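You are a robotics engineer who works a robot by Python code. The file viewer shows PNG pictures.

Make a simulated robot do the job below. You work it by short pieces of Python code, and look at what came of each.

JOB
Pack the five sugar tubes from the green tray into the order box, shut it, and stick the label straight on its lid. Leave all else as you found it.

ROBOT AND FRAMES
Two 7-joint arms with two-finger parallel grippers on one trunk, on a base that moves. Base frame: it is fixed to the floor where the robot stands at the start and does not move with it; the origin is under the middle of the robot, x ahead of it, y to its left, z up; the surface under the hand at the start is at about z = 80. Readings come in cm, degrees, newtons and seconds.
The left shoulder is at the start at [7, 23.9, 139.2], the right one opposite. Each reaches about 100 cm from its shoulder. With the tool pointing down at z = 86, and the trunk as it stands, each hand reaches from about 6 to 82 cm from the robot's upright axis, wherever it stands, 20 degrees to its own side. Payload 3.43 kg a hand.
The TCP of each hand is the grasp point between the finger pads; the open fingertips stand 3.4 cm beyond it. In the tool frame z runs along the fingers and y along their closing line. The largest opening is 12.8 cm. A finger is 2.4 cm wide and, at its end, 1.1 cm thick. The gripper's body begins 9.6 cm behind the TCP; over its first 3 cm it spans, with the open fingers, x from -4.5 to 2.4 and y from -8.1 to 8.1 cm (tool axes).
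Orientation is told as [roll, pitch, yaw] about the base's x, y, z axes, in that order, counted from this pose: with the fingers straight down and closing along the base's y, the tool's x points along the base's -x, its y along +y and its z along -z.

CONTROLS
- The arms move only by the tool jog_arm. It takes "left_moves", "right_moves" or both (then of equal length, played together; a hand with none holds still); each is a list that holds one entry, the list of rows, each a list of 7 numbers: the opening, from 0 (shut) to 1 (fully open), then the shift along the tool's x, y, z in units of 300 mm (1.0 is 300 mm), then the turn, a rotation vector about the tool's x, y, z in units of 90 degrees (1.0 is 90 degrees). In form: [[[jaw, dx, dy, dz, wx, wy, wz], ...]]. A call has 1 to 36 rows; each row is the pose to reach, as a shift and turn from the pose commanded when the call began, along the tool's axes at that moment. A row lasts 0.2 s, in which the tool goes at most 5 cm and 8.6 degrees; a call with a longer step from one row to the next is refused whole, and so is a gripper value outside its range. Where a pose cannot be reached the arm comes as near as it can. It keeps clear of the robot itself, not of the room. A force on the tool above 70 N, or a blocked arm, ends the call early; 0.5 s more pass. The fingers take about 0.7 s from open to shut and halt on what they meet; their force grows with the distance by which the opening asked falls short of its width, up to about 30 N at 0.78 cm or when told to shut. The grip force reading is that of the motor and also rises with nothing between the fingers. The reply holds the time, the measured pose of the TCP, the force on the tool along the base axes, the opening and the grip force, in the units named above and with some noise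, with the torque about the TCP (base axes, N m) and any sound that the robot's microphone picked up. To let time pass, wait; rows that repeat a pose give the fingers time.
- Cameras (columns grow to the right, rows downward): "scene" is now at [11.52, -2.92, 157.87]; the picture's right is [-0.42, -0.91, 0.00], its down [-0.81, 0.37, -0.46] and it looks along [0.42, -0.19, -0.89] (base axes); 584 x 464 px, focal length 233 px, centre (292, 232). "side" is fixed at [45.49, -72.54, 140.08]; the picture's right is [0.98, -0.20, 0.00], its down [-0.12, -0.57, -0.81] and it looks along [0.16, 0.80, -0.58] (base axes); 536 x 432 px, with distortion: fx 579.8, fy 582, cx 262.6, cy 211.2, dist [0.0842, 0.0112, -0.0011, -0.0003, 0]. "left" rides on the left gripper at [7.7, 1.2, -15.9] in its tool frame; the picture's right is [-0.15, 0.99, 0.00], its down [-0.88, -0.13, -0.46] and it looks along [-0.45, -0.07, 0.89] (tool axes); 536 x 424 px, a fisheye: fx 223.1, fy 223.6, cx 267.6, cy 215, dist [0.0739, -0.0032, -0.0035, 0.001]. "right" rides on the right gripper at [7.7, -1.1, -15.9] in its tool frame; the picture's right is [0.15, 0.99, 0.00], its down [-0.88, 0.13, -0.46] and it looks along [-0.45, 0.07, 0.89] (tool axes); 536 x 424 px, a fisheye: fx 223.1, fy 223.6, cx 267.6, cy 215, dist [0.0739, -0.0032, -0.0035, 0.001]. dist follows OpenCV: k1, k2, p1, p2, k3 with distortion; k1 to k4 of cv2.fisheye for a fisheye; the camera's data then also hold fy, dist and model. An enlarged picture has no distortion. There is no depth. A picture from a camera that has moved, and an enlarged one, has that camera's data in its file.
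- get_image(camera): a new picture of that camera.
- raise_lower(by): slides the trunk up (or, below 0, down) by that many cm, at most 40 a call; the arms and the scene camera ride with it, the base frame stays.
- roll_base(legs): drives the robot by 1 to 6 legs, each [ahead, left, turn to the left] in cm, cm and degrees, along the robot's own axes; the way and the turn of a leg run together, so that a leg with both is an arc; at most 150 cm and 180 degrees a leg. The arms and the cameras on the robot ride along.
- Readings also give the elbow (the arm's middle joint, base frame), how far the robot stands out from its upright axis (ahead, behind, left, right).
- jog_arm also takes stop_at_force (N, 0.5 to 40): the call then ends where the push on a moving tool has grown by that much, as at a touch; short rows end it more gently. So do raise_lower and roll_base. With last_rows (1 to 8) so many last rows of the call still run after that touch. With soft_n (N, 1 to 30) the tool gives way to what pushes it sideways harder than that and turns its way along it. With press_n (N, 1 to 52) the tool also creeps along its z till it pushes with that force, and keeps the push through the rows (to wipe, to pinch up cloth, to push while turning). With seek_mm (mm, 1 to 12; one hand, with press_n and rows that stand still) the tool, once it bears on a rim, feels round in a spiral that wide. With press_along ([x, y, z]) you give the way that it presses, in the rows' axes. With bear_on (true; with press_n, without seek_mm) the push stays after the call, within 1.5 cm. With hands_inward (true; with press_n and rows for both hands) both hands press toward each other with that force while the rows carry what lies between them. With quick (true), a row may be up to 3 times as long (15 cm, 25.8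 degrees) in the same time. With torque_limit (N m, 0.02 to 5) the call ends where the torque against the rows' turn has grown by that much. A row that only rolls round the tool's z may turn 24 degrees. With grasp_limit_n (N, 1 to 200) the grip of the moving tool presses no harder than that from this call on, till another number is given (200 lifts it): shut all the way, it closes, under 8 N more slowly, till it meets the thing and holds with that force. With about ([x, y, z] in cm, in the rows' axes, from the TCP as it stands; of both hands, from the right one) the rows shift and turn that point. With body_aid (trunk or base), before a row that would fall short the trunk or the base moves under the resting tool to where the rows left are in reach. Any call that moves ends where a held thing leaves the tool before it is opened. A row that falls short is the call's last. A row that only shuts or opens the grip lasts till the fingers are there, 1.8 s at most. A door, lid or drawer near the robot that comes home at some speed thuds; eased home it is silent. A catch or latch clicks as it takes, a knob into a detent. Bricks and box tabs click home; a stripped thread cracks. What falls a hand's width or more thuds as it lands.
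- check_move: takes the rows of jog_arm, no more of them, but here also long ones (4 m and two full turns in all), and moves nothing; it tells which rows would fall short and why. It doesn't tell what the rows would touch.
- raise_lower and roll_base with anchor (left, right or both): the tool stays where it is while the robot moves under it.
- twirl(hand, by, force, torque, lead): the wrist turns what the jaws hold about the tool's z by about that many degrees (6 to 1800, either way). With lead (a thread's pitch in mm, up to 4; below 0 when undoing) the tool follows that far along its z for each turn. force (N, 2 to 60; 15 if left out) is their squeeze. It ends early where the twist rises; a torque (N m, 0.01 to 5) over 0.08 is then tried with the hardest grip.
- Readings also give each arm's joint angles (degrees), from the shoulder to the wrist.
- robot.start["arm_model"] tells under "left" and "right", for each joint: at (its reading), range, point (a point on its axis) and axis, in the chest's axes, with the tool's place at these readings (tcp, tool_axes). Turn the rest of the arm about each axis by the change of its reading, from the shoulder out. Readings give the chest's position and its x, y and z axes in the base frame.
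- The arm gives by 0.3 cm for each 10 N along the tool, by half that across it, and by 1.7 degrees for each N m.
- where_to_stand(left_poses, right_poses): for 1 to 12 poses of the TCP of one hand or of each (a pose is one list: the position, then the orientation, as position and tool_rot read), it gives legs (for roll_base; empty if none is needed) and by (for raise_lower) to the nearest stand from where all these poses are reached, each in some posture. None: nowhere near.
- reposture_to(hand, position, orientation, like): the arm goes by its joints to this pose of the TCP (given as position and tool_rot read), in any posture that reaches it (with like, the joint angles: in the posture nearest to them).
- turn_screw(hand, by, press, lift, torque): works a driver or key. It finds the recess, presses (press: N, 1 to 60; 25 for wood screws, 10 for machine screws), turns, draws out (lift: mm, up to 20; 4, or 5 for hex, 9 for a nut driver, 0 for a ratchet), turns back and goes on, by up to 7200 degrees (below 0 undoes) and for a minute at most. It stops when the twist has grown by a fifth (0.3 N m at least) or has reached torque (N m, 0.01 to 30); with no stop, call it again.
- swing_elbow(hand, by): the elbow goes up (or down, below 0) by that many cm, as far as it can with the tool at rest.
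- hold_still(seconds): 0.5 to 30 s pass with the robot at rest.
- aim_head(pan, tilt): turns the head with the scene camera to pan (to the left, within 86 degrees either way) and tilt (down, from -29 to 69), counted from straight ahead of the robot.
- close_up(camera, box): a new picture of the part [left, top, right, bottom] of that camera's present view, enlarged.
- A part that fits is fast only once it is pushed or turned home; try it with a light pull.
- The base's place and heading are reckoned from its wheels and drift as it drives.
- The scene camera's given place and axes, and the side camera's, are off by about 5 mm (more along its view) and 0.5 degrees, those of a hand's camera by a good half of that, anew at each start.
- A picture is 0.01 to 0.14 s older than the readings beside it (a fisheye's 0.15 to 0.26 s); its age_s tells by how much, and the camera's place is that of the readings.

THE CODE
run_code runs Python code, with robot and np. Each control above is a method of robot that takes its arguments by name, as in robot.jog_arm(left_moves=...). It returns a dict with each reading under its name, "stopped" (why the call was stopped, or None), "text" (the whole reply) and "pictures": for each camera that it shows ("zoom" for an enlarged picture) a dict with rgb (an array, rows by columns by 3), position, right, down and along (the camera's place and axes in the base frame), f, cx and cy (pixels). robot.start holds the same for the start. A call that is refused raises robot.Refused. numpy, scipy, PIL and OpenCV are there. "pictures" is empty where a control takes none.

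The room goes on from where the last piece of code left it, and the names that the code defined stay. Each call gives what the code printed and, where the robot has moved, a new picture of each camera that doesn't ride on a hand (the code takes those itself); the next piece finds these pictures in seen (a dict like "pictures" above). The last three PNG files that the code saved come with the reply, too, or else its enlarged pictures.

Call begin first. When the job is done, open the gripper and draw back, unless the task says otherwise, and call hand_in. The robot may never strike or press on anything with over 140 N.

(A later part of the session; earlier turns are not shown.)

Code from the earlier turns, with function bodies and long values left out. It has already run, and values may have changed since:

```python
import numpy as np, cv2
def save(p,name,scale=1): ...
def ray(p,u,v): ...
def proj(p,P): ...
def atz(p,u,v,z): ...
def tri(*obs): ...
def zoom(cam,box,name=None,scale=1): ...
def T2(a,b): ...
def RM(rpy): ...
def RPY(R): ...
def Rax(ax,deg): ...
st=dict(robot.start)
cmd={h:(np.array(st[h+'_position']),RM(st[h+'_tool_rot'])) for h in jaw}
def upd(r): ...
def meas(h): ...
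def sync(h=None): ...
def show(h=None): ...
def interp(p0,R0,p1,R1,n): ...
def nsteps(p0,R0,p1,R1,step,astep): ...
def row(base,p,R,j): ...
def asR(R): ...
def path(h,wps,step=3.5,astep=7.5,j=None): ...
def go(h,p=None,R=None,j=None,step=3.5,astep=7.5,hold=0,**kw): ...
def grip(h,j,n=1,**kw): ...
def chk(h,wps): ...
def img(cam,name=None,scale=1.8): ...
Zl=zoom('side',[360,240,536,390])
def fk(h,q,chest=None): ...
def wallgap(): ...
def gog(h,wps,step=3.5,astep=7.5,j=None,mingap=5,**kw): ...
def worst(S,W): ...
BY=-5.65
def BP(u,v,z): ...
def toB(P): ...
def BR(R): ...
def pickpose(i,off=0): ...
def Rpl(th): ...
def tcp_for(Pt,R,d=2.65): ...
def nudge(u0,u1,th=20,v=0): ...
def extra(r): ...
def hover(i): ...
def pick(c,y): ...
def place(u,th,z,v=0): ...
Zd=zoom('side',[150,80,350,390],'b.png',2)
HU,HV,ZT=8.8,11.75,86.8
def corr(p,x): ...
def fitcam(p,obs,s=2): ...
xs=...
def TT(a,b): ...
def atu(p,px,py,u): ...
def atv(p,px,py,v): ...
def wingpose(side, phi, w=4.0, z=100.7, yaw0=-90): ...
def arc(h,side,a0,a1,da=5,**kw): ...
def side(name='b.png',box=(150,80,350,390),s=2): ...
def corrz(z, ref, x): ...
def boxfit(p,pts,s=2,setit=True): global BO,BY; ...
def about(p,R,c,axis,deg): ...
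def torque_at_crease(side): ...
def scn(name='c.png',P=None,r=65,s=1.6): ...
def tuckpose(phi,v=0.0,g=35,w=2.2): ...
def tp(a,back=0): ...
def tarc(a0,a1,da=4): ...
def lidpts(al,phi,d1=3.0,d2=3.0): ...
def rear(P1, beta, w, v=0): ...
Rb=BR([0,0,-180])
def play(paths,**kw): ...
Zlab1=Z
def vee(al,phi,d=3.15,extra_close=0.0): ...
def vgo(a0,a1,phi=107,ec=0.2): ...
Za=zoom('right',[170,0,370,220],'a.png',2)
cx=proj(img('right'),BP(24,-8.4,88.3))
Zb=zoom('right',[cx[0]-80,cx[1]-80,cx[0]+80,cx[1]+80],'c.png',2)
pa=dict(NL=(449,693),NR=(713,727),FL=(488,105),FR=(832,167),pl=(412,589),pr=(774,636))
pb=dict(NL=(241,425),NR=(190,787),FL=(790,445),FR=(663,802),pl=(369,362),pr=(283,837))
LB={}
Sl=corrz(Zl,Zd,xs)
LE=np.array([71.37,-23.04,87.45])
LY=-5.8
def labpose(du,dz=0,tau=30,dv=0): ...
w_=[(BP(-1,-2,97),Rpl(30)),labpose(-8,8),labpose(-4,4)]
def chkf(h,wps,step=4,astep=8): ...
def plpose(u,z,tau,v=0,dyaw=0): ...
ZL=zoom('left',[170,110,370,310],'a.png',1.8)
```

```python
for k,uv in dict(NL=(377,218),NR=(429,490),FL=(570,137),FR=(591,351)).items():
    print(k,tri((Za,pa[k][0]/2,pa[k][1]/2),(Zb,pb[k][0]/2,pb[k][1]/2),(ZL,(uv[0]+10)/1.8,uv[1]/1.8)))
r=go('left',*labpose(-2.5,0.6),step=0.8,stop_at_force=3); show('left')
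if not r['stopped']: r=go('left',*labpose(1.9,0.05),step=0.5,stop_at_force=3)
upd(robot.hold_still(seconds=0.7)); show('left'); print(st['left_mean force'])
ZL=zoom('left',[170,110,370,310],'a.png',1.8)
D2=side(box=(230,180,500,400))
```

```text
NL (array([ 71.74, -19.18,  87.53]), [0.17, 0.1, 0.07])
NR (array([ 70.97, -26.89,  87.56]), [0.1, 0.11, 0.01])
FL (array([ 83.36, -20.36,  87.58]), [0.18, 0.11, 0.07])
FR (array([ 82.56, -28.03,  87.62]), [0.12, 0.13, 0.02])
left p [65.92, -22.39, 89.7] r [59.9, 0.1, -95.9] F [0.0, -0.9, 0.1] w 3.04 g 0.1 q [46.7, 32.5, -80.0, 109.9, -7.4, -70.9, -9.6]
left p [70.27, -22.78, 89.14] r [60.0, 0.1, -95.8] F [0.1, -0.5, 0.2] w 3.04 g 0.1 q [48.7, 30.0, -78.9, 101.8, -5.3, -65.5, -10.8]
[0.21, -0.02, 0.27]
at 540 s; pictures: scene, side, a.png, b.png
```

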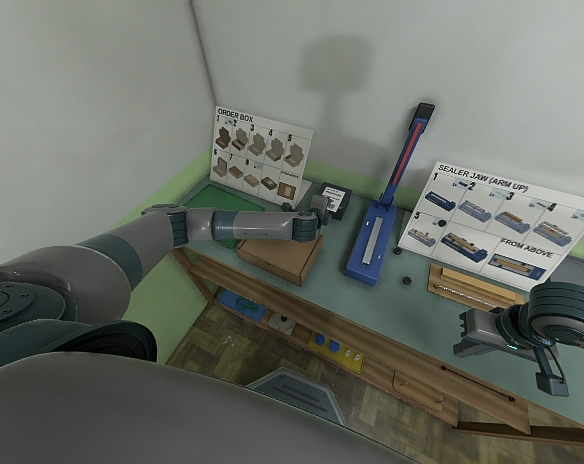

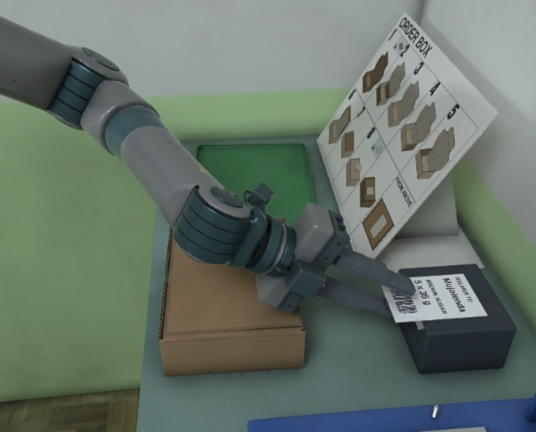

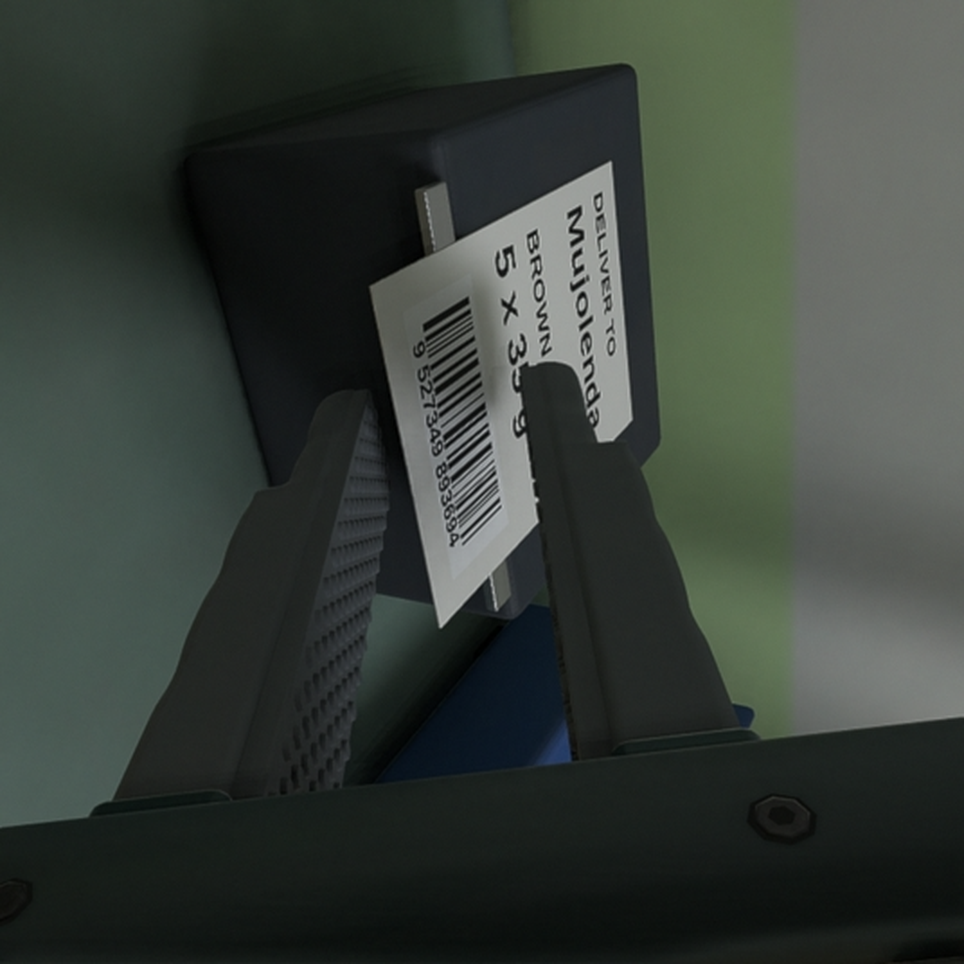

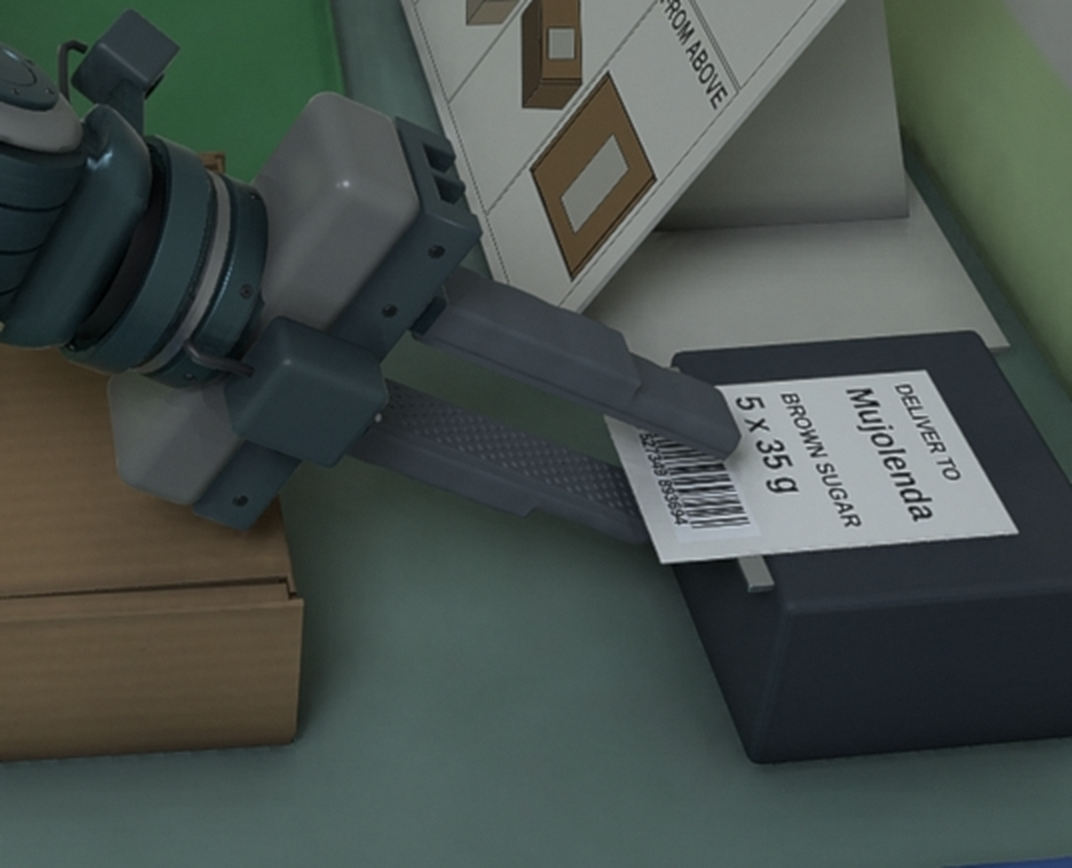

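```python
for wd in (2.2,1.6,1.1,0.7):
    grip('left',wd/12.8,n=2); upd(robot.hold_still(seconds=0.6)); print(wd,st['left_gripper_width'],st['left_grasp_force'],st['left_mean force'])
    if np.linalg.norm(st['left_mean force'])>2.5: break
ZL=zoom('left',[170,110,370,310],'a.png',1.8)
D2=side(box=(340,230,530,390))
```

```text
2.2 2.23 0.1 [-0.25, 0.54, -0.15]
1.6 1.66 0.0 [0.06, 0.19, 0.25]
1.1 1.13 0.0 [-0.33, 0.05, 0.01]
0.7 0.81 4.7 [-0.27, 0.04, 0.51]
at 546 s; pictures: scene, side, a.png, b.png
```

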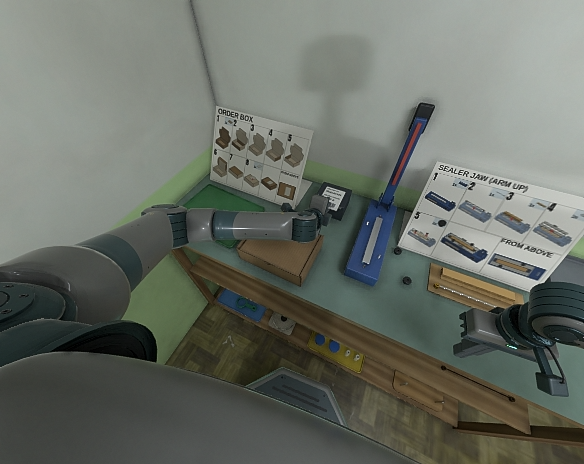

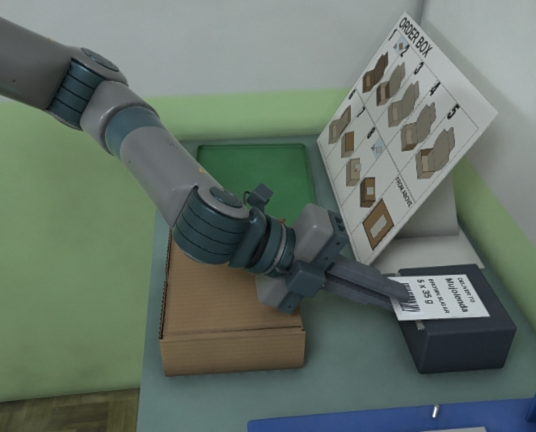

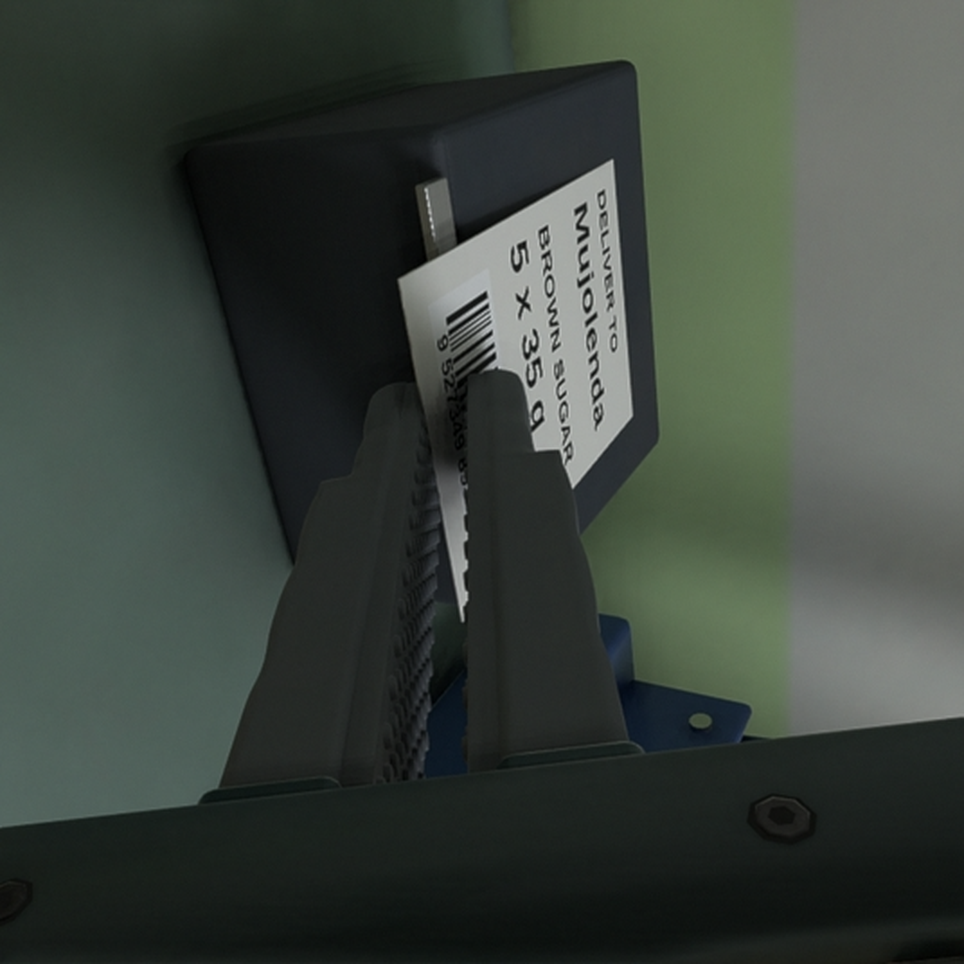

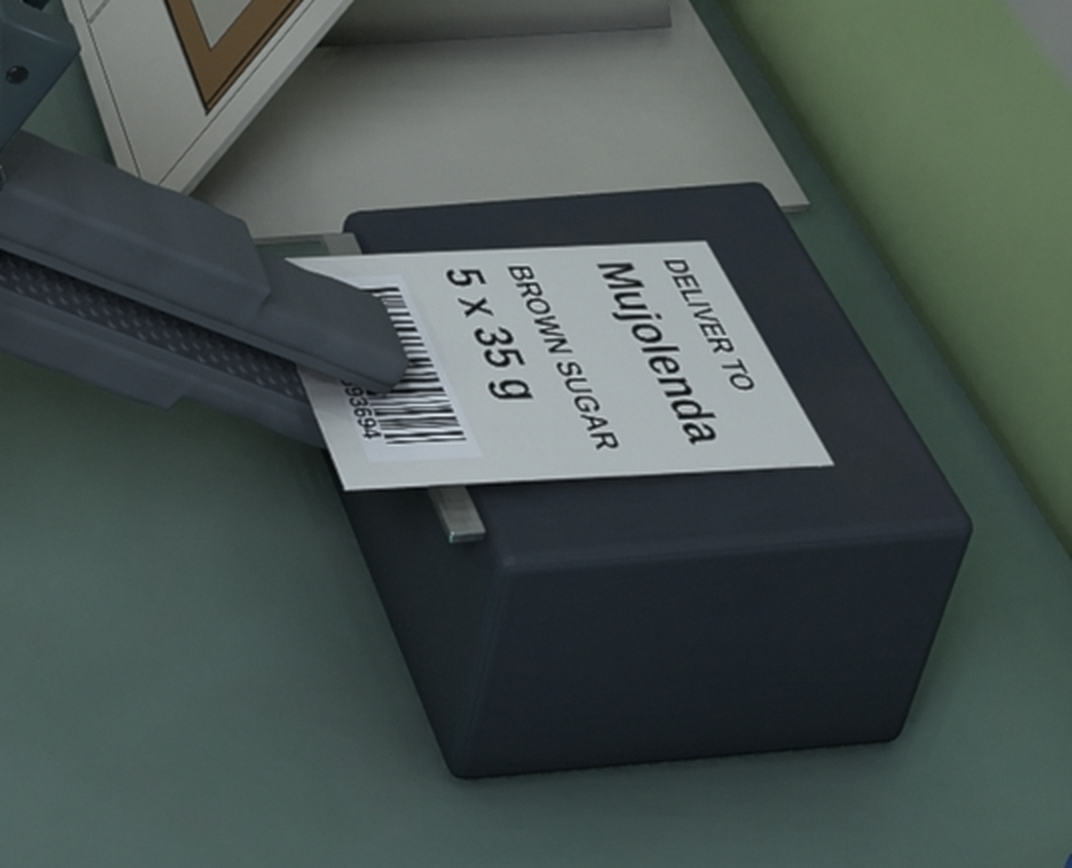

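```python
rows=[]
for t in np.linspace(0,1,13)[1:]:
    dz=0.05+3.6*t; tau=30-9*t; gam=3+18*t
    op=max(0,0.81*np.tan(np.radians(tau-gam))/np.tan(np.radians(27))-0.13)
    rows.append(labpose(1.9+0.7*t*t,dz,tau)+(op/12.8,))
r=play({'left':rows},grasp_limit_n=12); upd(robot.hold_still(seconds=0.8)); show('left'); print(st['left_mean force'])
ZL=zoom('left',[170,80,370,280],'a.png',1.8)
D2=side(box=(320,200,530,390))
```

```text
left p [70.86, -22.98, 92.3] r [68.7, 0.2, -95.8] F [0.5, -1.0, -0.6] w 0.0 g 28.3 q [47.4, 30.4, -78.3, 103.5, -15.7, -65.2, -7.3]
[-0.26, 0.12, -0.29]
at 550 s; pictures: scene, side, a.png, b.png
```

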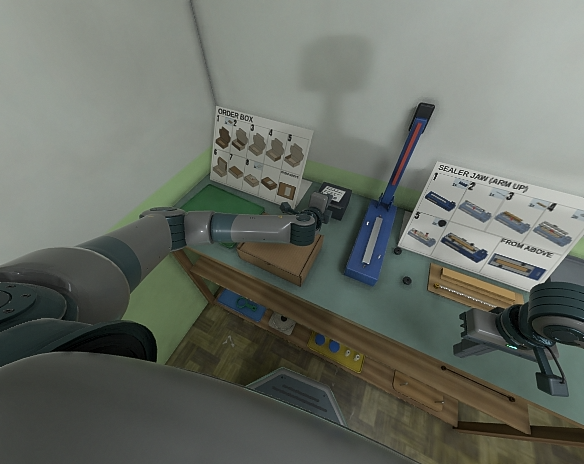

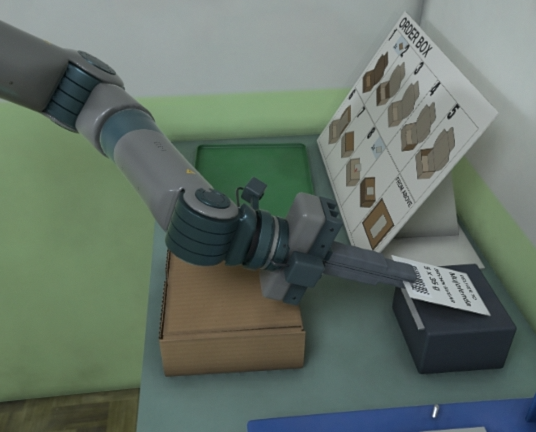

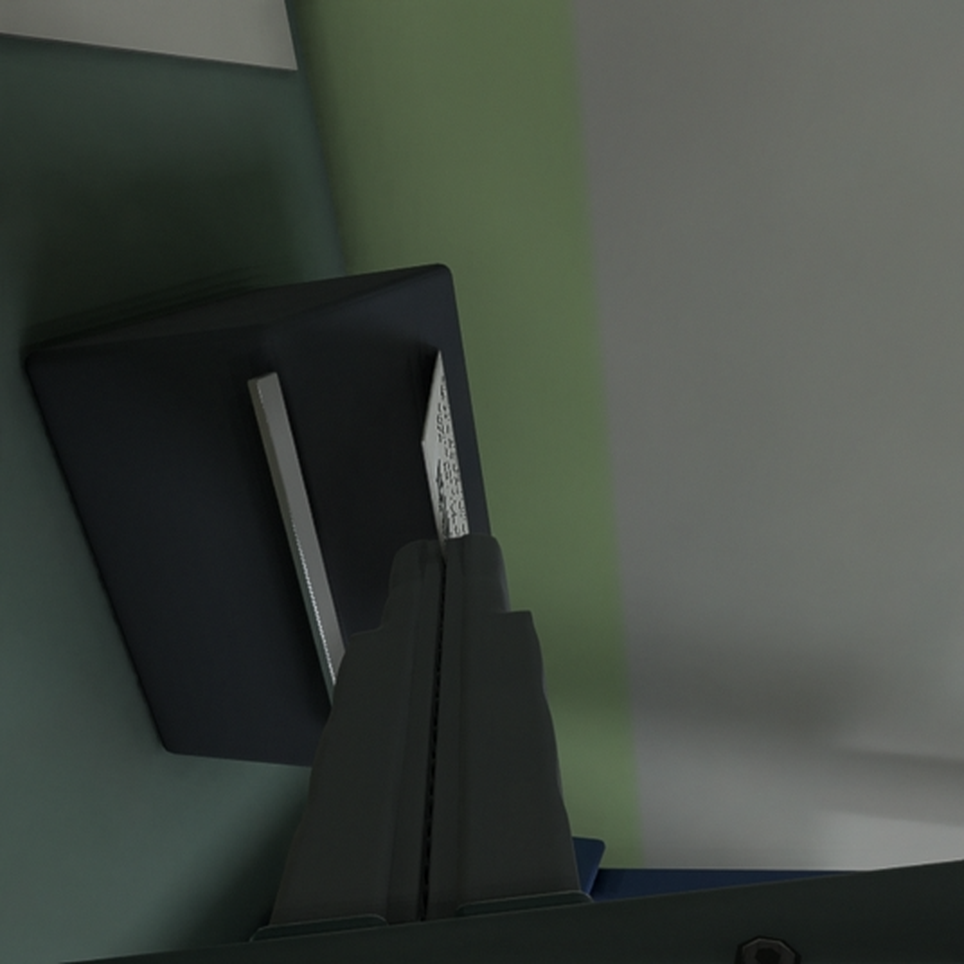

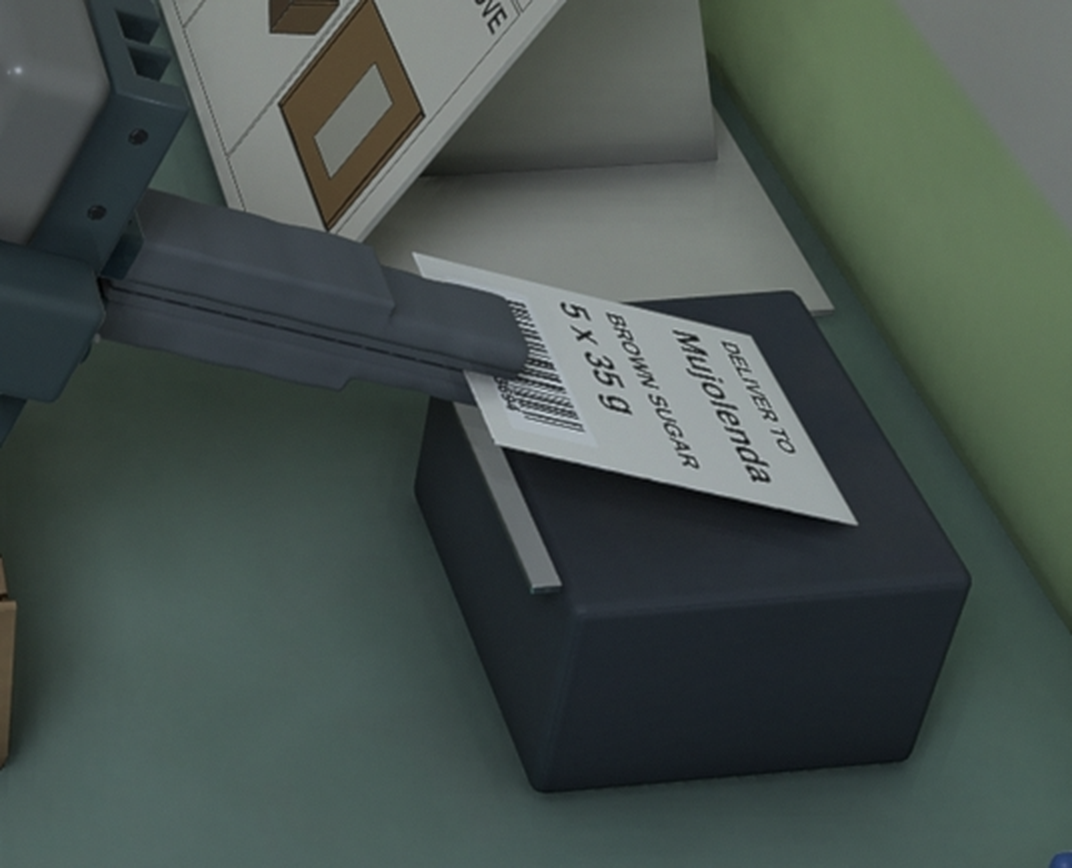

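```python
gog('left',[labpose(2.0,7,19)],step=1.2)
w_=[plpose(6,95.5,16,v=-5),plpose(-3.95,93,12,v=-1.4),plpose(-3.95,90.3,9,v=-1.4)]
chkf('left',w_,2,4)
gog('left',w_,step=2,astep=4); upd(robot.hold_still(seconds=0.7)); show('left'); print(wallgap(),st['left_elbow'])
D2=side(box=(130,190,330,390))
Zs2=scn(P=BP(0,0,87),r=45,s=1.8)
```

```text
17 every row is in reach
left p [45.32, -12.75, 90.75] r [80.8, 0.1, -97.4] F [-0.2, -0.3, -0.5] w 0.0 g 27.7 q [22.4, 51.4, -87.7, 130.1, -58.5, -75.5, 7.8]
11.870350000000002 [17.29, 22.56, 103.14]
at 558 s; pictures: scene, side, b.png, c.png
```

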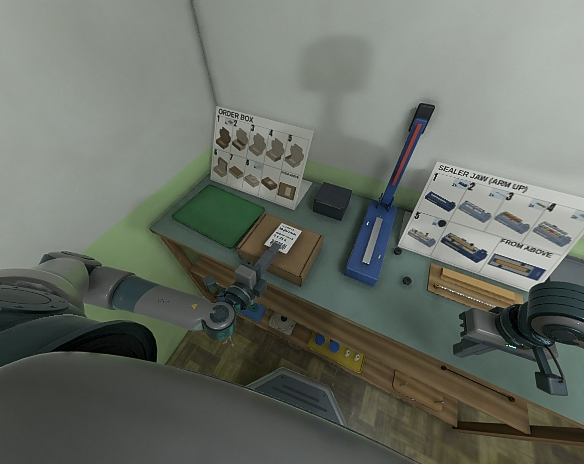

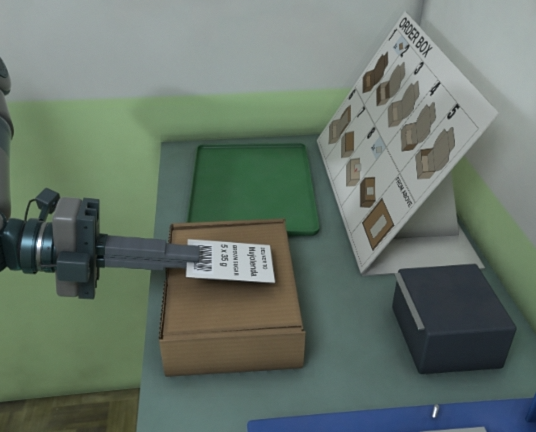

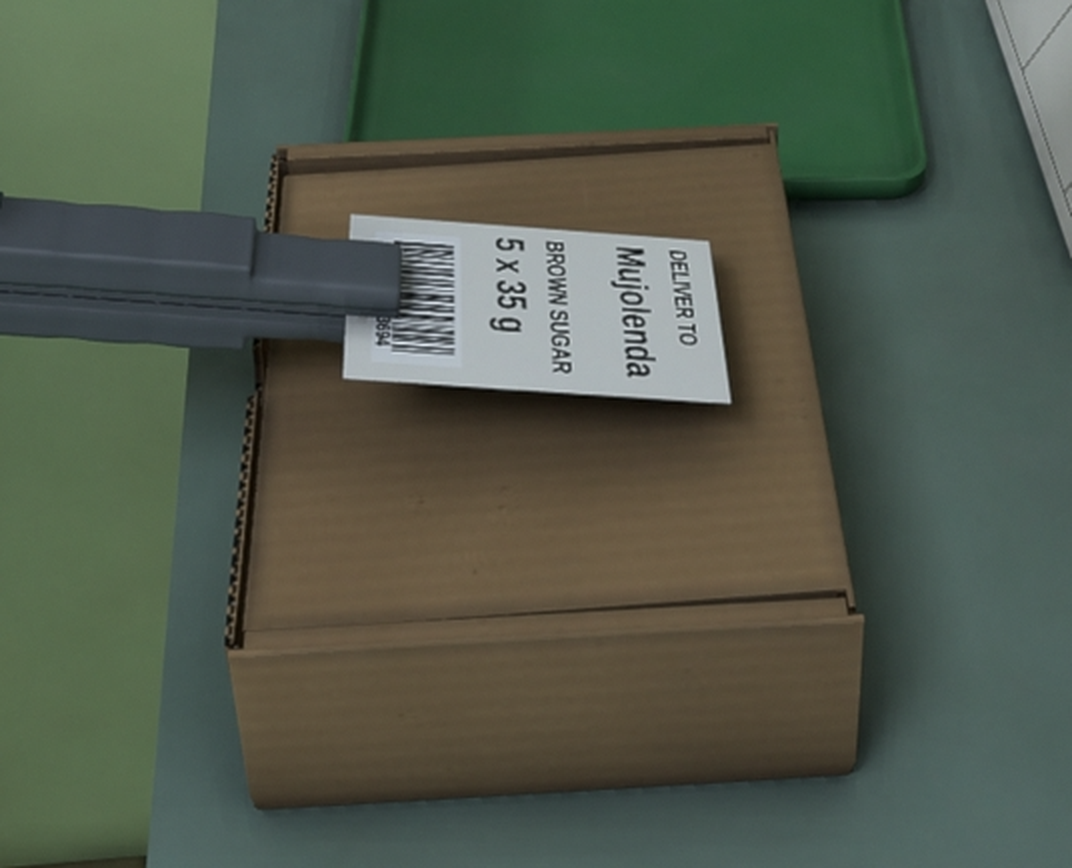

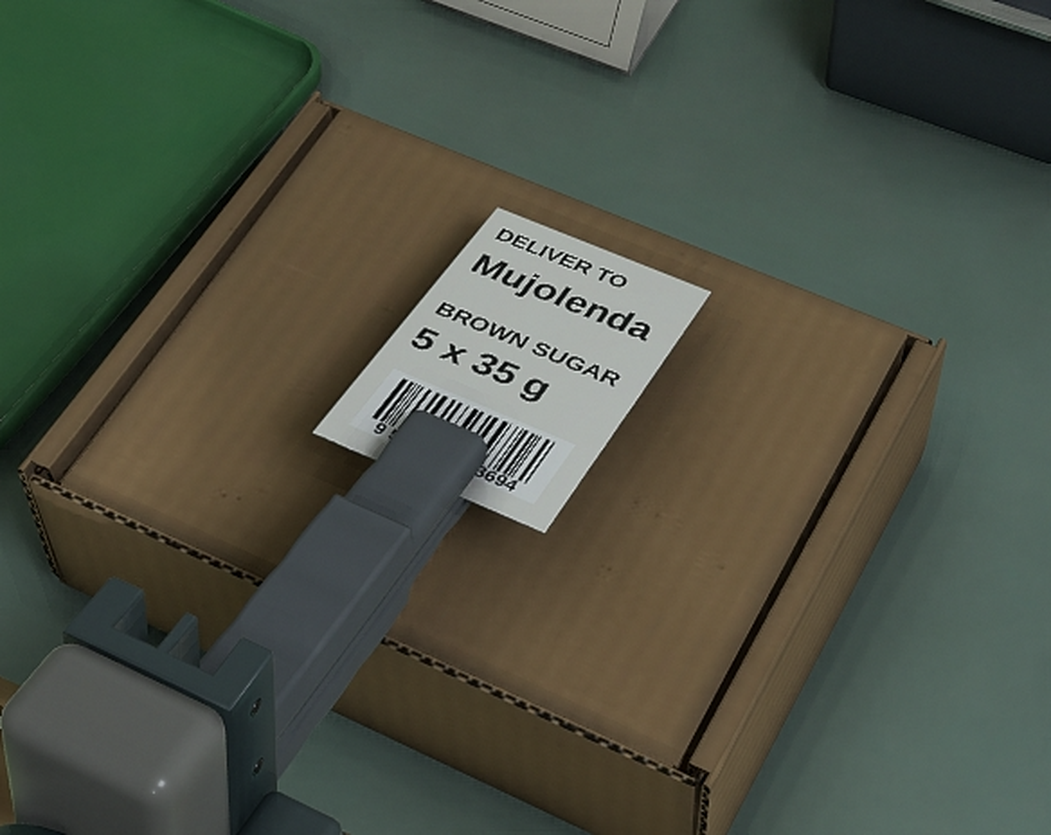

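```python
def atplane(cam,u,v,p0,n):
    o,d=ray(cam,u,v); return o+d*((p0-o)@n)/(d@n)
def rectyaw(P): # NL,NR,FL,FR
    a=(P[2]+P[3]-P[0]-P[1])/2; b=(P[0]+P[2]-P[1]-P[3])/2
    return np.mean(P,0), round(np.degrees(np.arctan2(a[1],a[0])),2), round(np.degrees(np.arctan2(-b[0],b[1])),2), round(np.linalg.norm(a),2), round(np.linalg.norm(b),2)
p,R=meas('left')
for cam,s,lab,box in [(D2,2,[(350,214),(343,378),(710,241),(732,403)],[(274,149),(227,651),(778,124),(864,615)]),(Zs2,1.8,[(313,433),(544,533),(498,208),(711,292)],[(18,470),(712,774),(317,92),(946,338)])]:
    print('label',rectyaw([toB(atplane(cam,u/s,v/s,p,R[:,1])) for u,v in lab]))
    print('box  ',rectyaw([toB(atz(cam,u/s,v/s,ZT)) for u,v in box]))
Rr=BR([0,0,0])
w_=[([44,-48,99],Rr),(BP(2,-15,99),Rr),(BP(5.3,-1.4,97),Rr)]
chkf('right',w_+[(BP(5.3,-1.4,90),Rr)])
gog('right',w_,step=3); upd(robot.hold_still(seconds=0.7)); show('right'); print(st['right_elbow'])
Z=zoom('right',[150,70,400,290],'a.png',2)
```

```text
label (array([-0.1 , -1.03, 89.57]), np.float64(0.07), np.float64(-0.09), np.float64(11.56), np.float64(7.77))
box   (array([-0.15, -0.13, 86.8 ]), np.float64(-0.17), np.float64(-0.34), np.float64(17.78), np.float64(23.51))
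label (array([ 0.31,  0.3 , 89.51]), np.float64(0.74), np.float64(0.44), np.float64(11.67), np.float64(7.75))
box   (array([ 0.25,  1.33, 86.8 ]), np.float64(0.19), np.float64(0.68), np.float64(17.75), np.float64(23.8))
17 every row is in reach
right p [57.9, -14.51, 96.86] r [-0.6, 0.4, -7.4] F [-0.1, -0.4, -0.7] w 0.0 g 8.1 q [79.5, -9.3, -89.9, 67.7, -100.2, 88.2, -95.5]
[46.93, -46.39, 122.66]
at 564 s; pictures: scene, side, a.png
```

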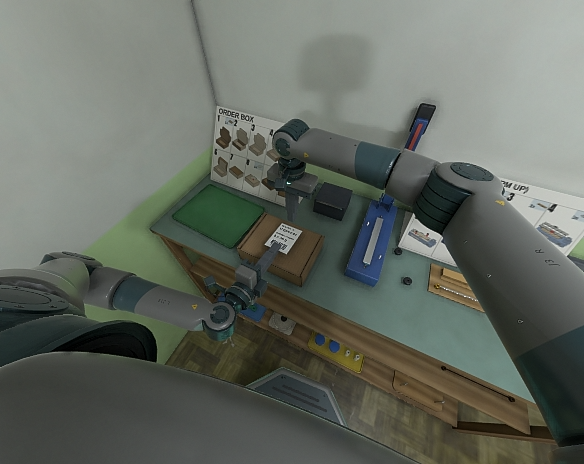

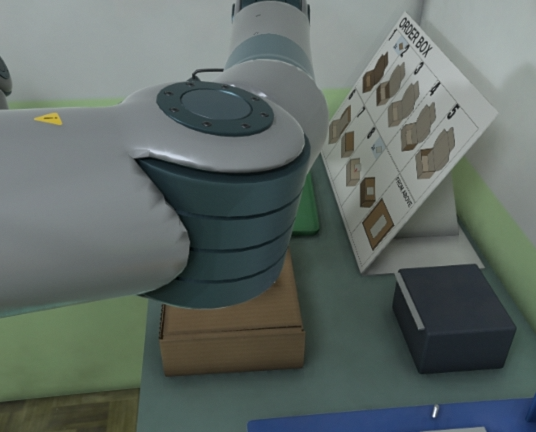

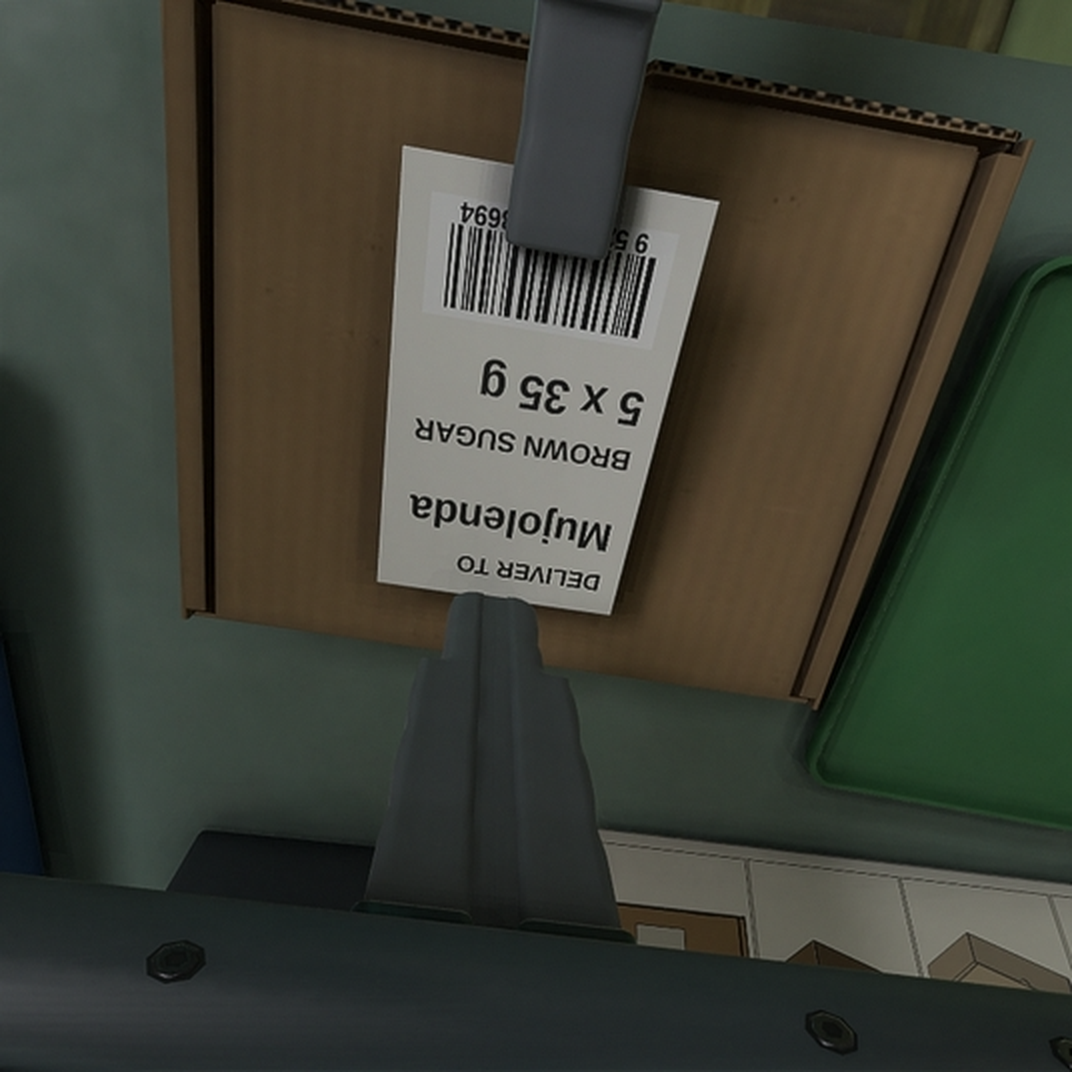

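```python
p,R=meas('left')
print('label',rectyaw([toB(atplane(Z,u/2,v/2,p,R[:,1])) for u,v in [(720,202),(403,145),(610,614),(377,581)]]))
print('box',[toB(atz(Z,u/2,v/2,ZT)) for u,v in [(1033,141),(818,710),(186,618)]])
go('left',*plpose(-3.95,89.0,9,v=-1.6,dyaw=-0.2),step=0.5); upd(robot.hold_still(seconds=0.5))
for zt in (88.6,88.35):
    r=go('left',*plpose(-3.95,zt,9,v=-1.6,dyaw=-0.2),step=0.15); r=upd(robot.hold_still(seconds=0.8)); extra(r)
    p,R=meas('left'); print(toB(p+R[:,2]*3.4),toB(p+R[:,2]*13.2),st['left_mean force'],st['left_ft_torque'])
go('right',BP(6.2,-1.4,91.5),step=1.2); upd(robot.hold_still(seconds=0.7)); show('right')
Z=zoom('right',[150,50,400,290],'a.png',2)
Zs2=scn(P=BP(0,0,87),r=35,s=1.8)
ZL=zoom('left',[170,110,370,310],'b.png',1.6)
```

```text
label (array([ 0.02, -1.39, 89.61]), np.float64(-0.08), np.float64(0.07), np.float64(11.66), np.float64(7.79))
box [array([-8.92, 11.49, 86.8 ]), array([ 8.99, 11.51, 86.8 ]), array([  8.86, -12.27,  86.8 ])]
[-3.85 -1.44 88.67] [ 5.83 -1.42 87.12] [-0.16, 0.14, -0.15] [0.01, 0.02, 0.02]
[-3.91 -1.5  88.36] [ 5.77 -1.48 86.81] [0.03, 0.11, -0.2] [0.0, 0.02, -0.01]
right p [58.68, -14.76, 91.3] r [-0.6, 0.4, -7.4] F [-0.5, 0.4, -0.3] w 0.0 g 9.1 q [75.5, -10.2, -92.7, 62.7, -102.6, 83.9, -98.7]
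at 571 s; pictures: scene, side, a.png, c.png, b.png
```

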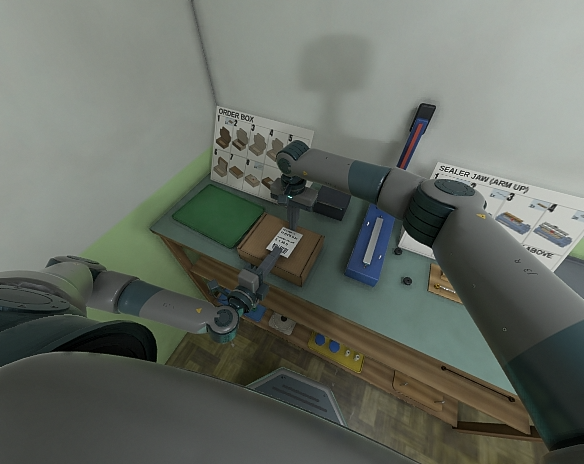

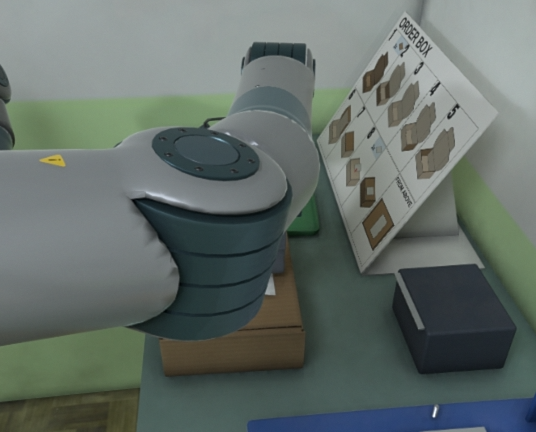

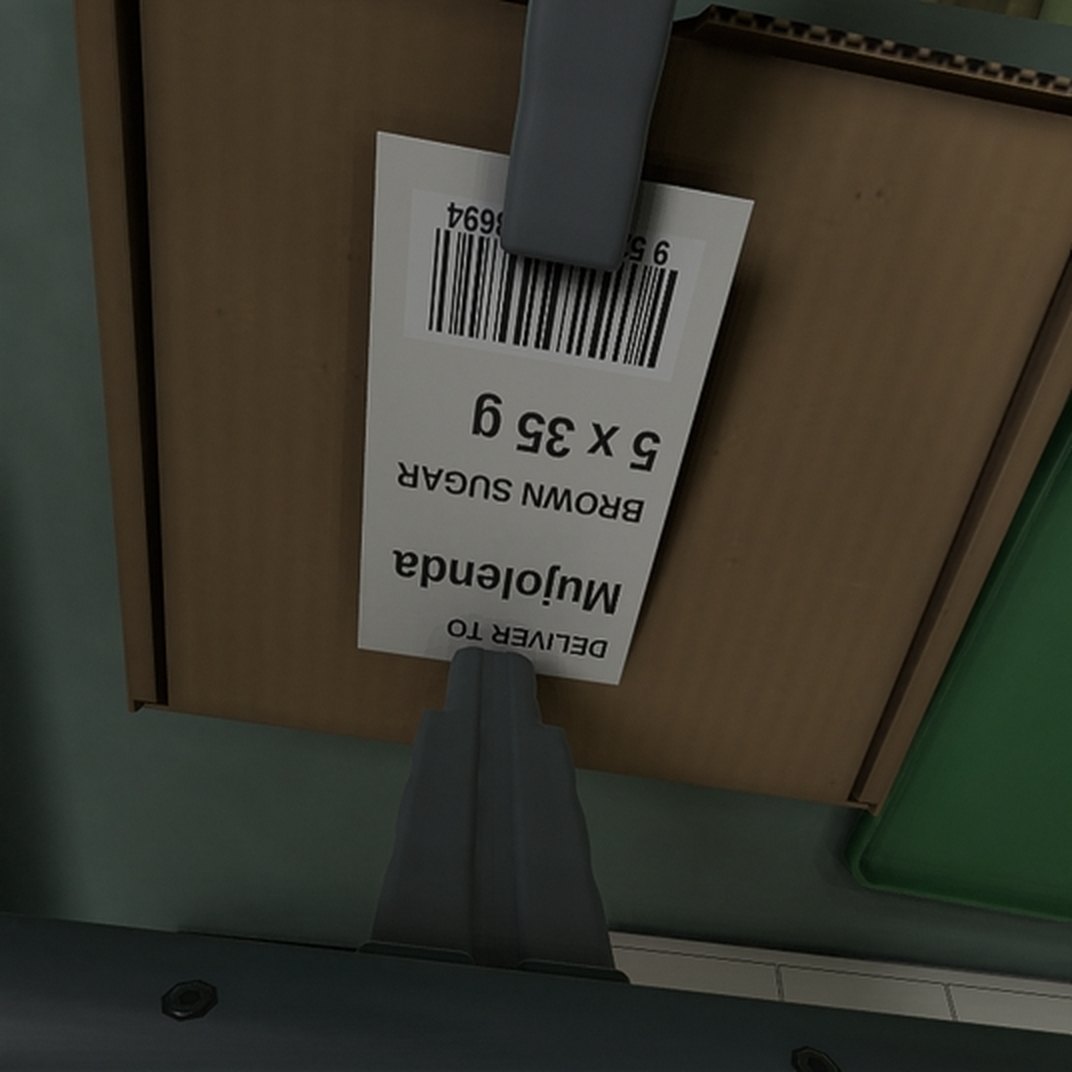

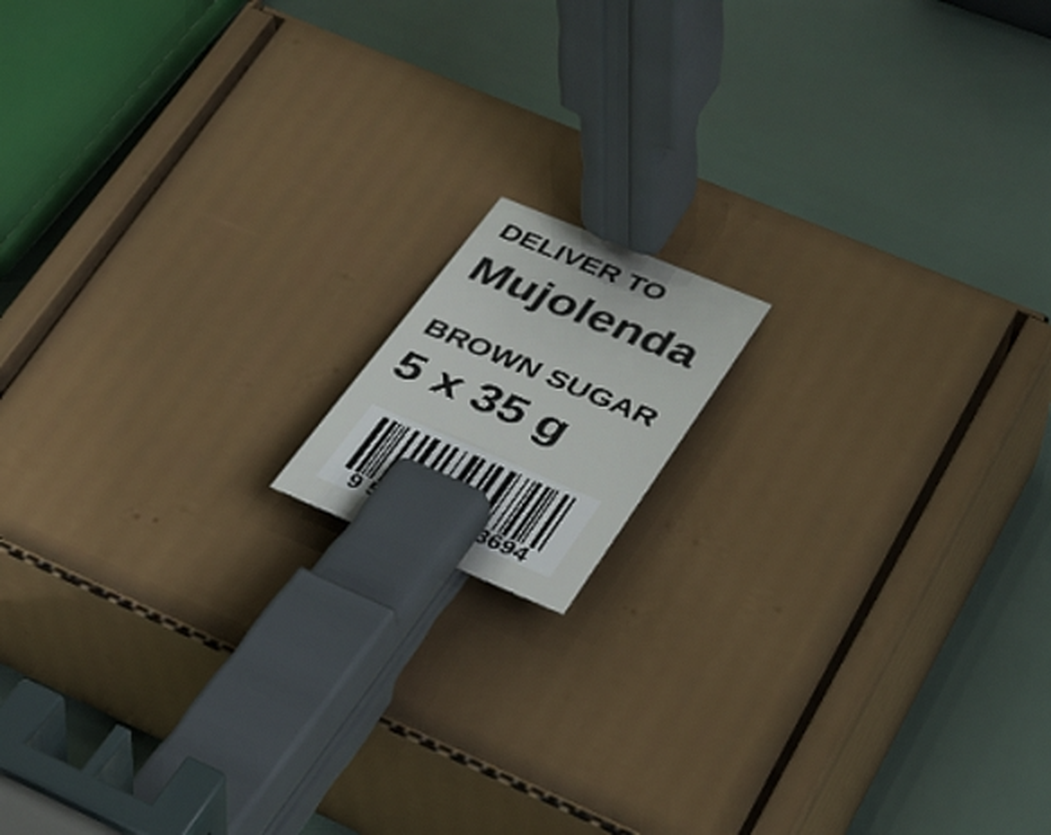

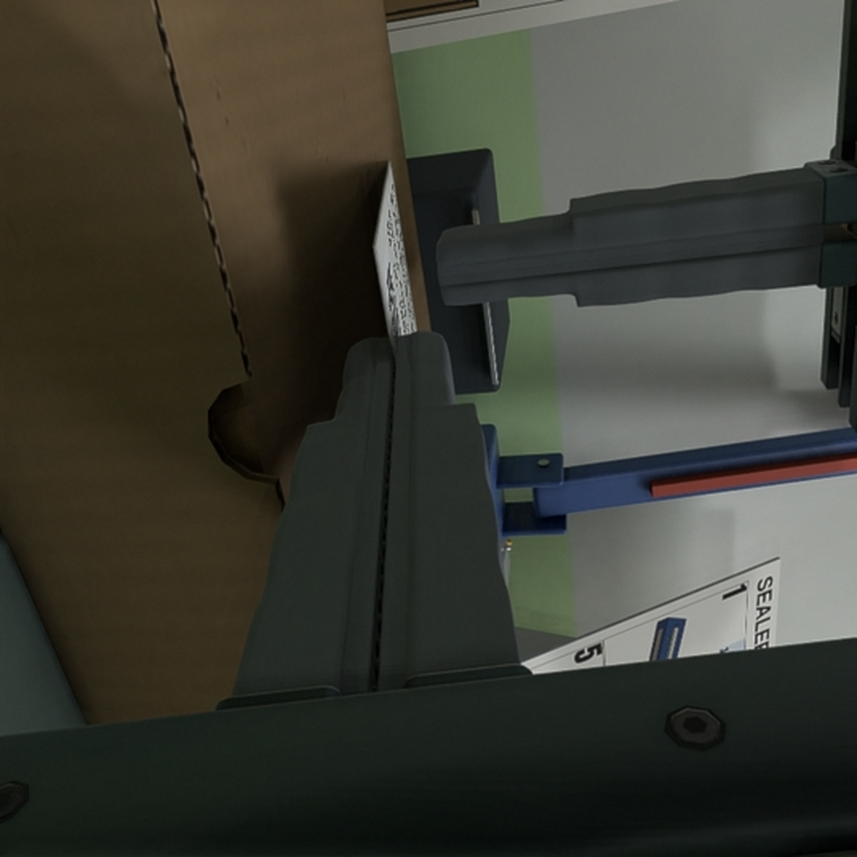

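```python
go('left',*plpose(-3.95,88.25,9,v=-1.6,dyaw=-0.2),step=0.1)
r=go('right',BP(6.2,-1.4,89.7),step=0.15,stop_at_force=3); show('right')
r=play({'right':[(cmd['right'][0],cmd['right'][1],0.0)]*8},press_n=4.5,bear_on=True); upd(robot.hold_still(seconds=0.8)); show(); print(st['right_mean force'],st['left_mean force'])
p,R=cmd['left']
play({'left':[(p+[0,0,0.3*t],R,t*0.9/12.8) for t in (0.5,1,1,1)]}); upd(robot.hold_still(seconds=0.8)); show(); print(st['right_mean force'],st['left_mean force'])
Z=zoom('right',[150,50,400,290],'a.png',2)
ZL=zoom('left',[170,110,370,310],'b.png',1.6)
```

```text
>> stopped in row 9 (right hand): the force on the tool changed by as much as was asked; the commanded pose now lies on the row's line, as far along as the tool got | 
right p [58.76, -14.74, 90.34] r [-0.6, 0.4, -7.4] F [-0.2, -0.3, -0.3] w 0.0 g 8.9 q [74.7, -10.5, -93.2, 61.6, -102.9, 83.1, -99.3]
  >> None | right_still pressing with: 4.5
left p [45.38, -13.09, 88.87] r [80.9, -0.1, -97.8] F [0.2, 0.6, -1.4] w 0.0 g 27.7 q [21.2, 50.1, -87.7, 126.7, -60.5, -74.3, 9.8]
right p [58.73, -14.73, 90.32] r [-0.6, 0.2, -7.3] F [0.5, -0.5, 4.9] w 0.0 g 8.3 q [74.7, -10.6, -93.3, 61.6, -103.0, 83.1, -99.3]
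[1.0, -0.78, 4.56] [-0.57, 0.15, -0.07]
  >> None | right_still pressing with: 4.5
left p [45.32, -12.96, 89.05] r [80.9, -0.1, -97.8] F [1.0, 0.4, -0.6] w 0.81 g 0.6 q [21.3, 50.2, -87.6, 127.2, -60.2, -74.4, 9.4]
right p [58.71, -14.72, 90.31] r [-0.6, 0.3, -7.3] F [-0.4, -0.6, 4.5] w 0.0 g 8.7 q [74.7, -10.6, -93.2, 61.6, -103.0, 83.1, -99.3]
[0.38, -0.24, 4.61] [-0.01, 0.21, -0.42]
at 578 s; pictures: scene, side, a.png, b.png
```

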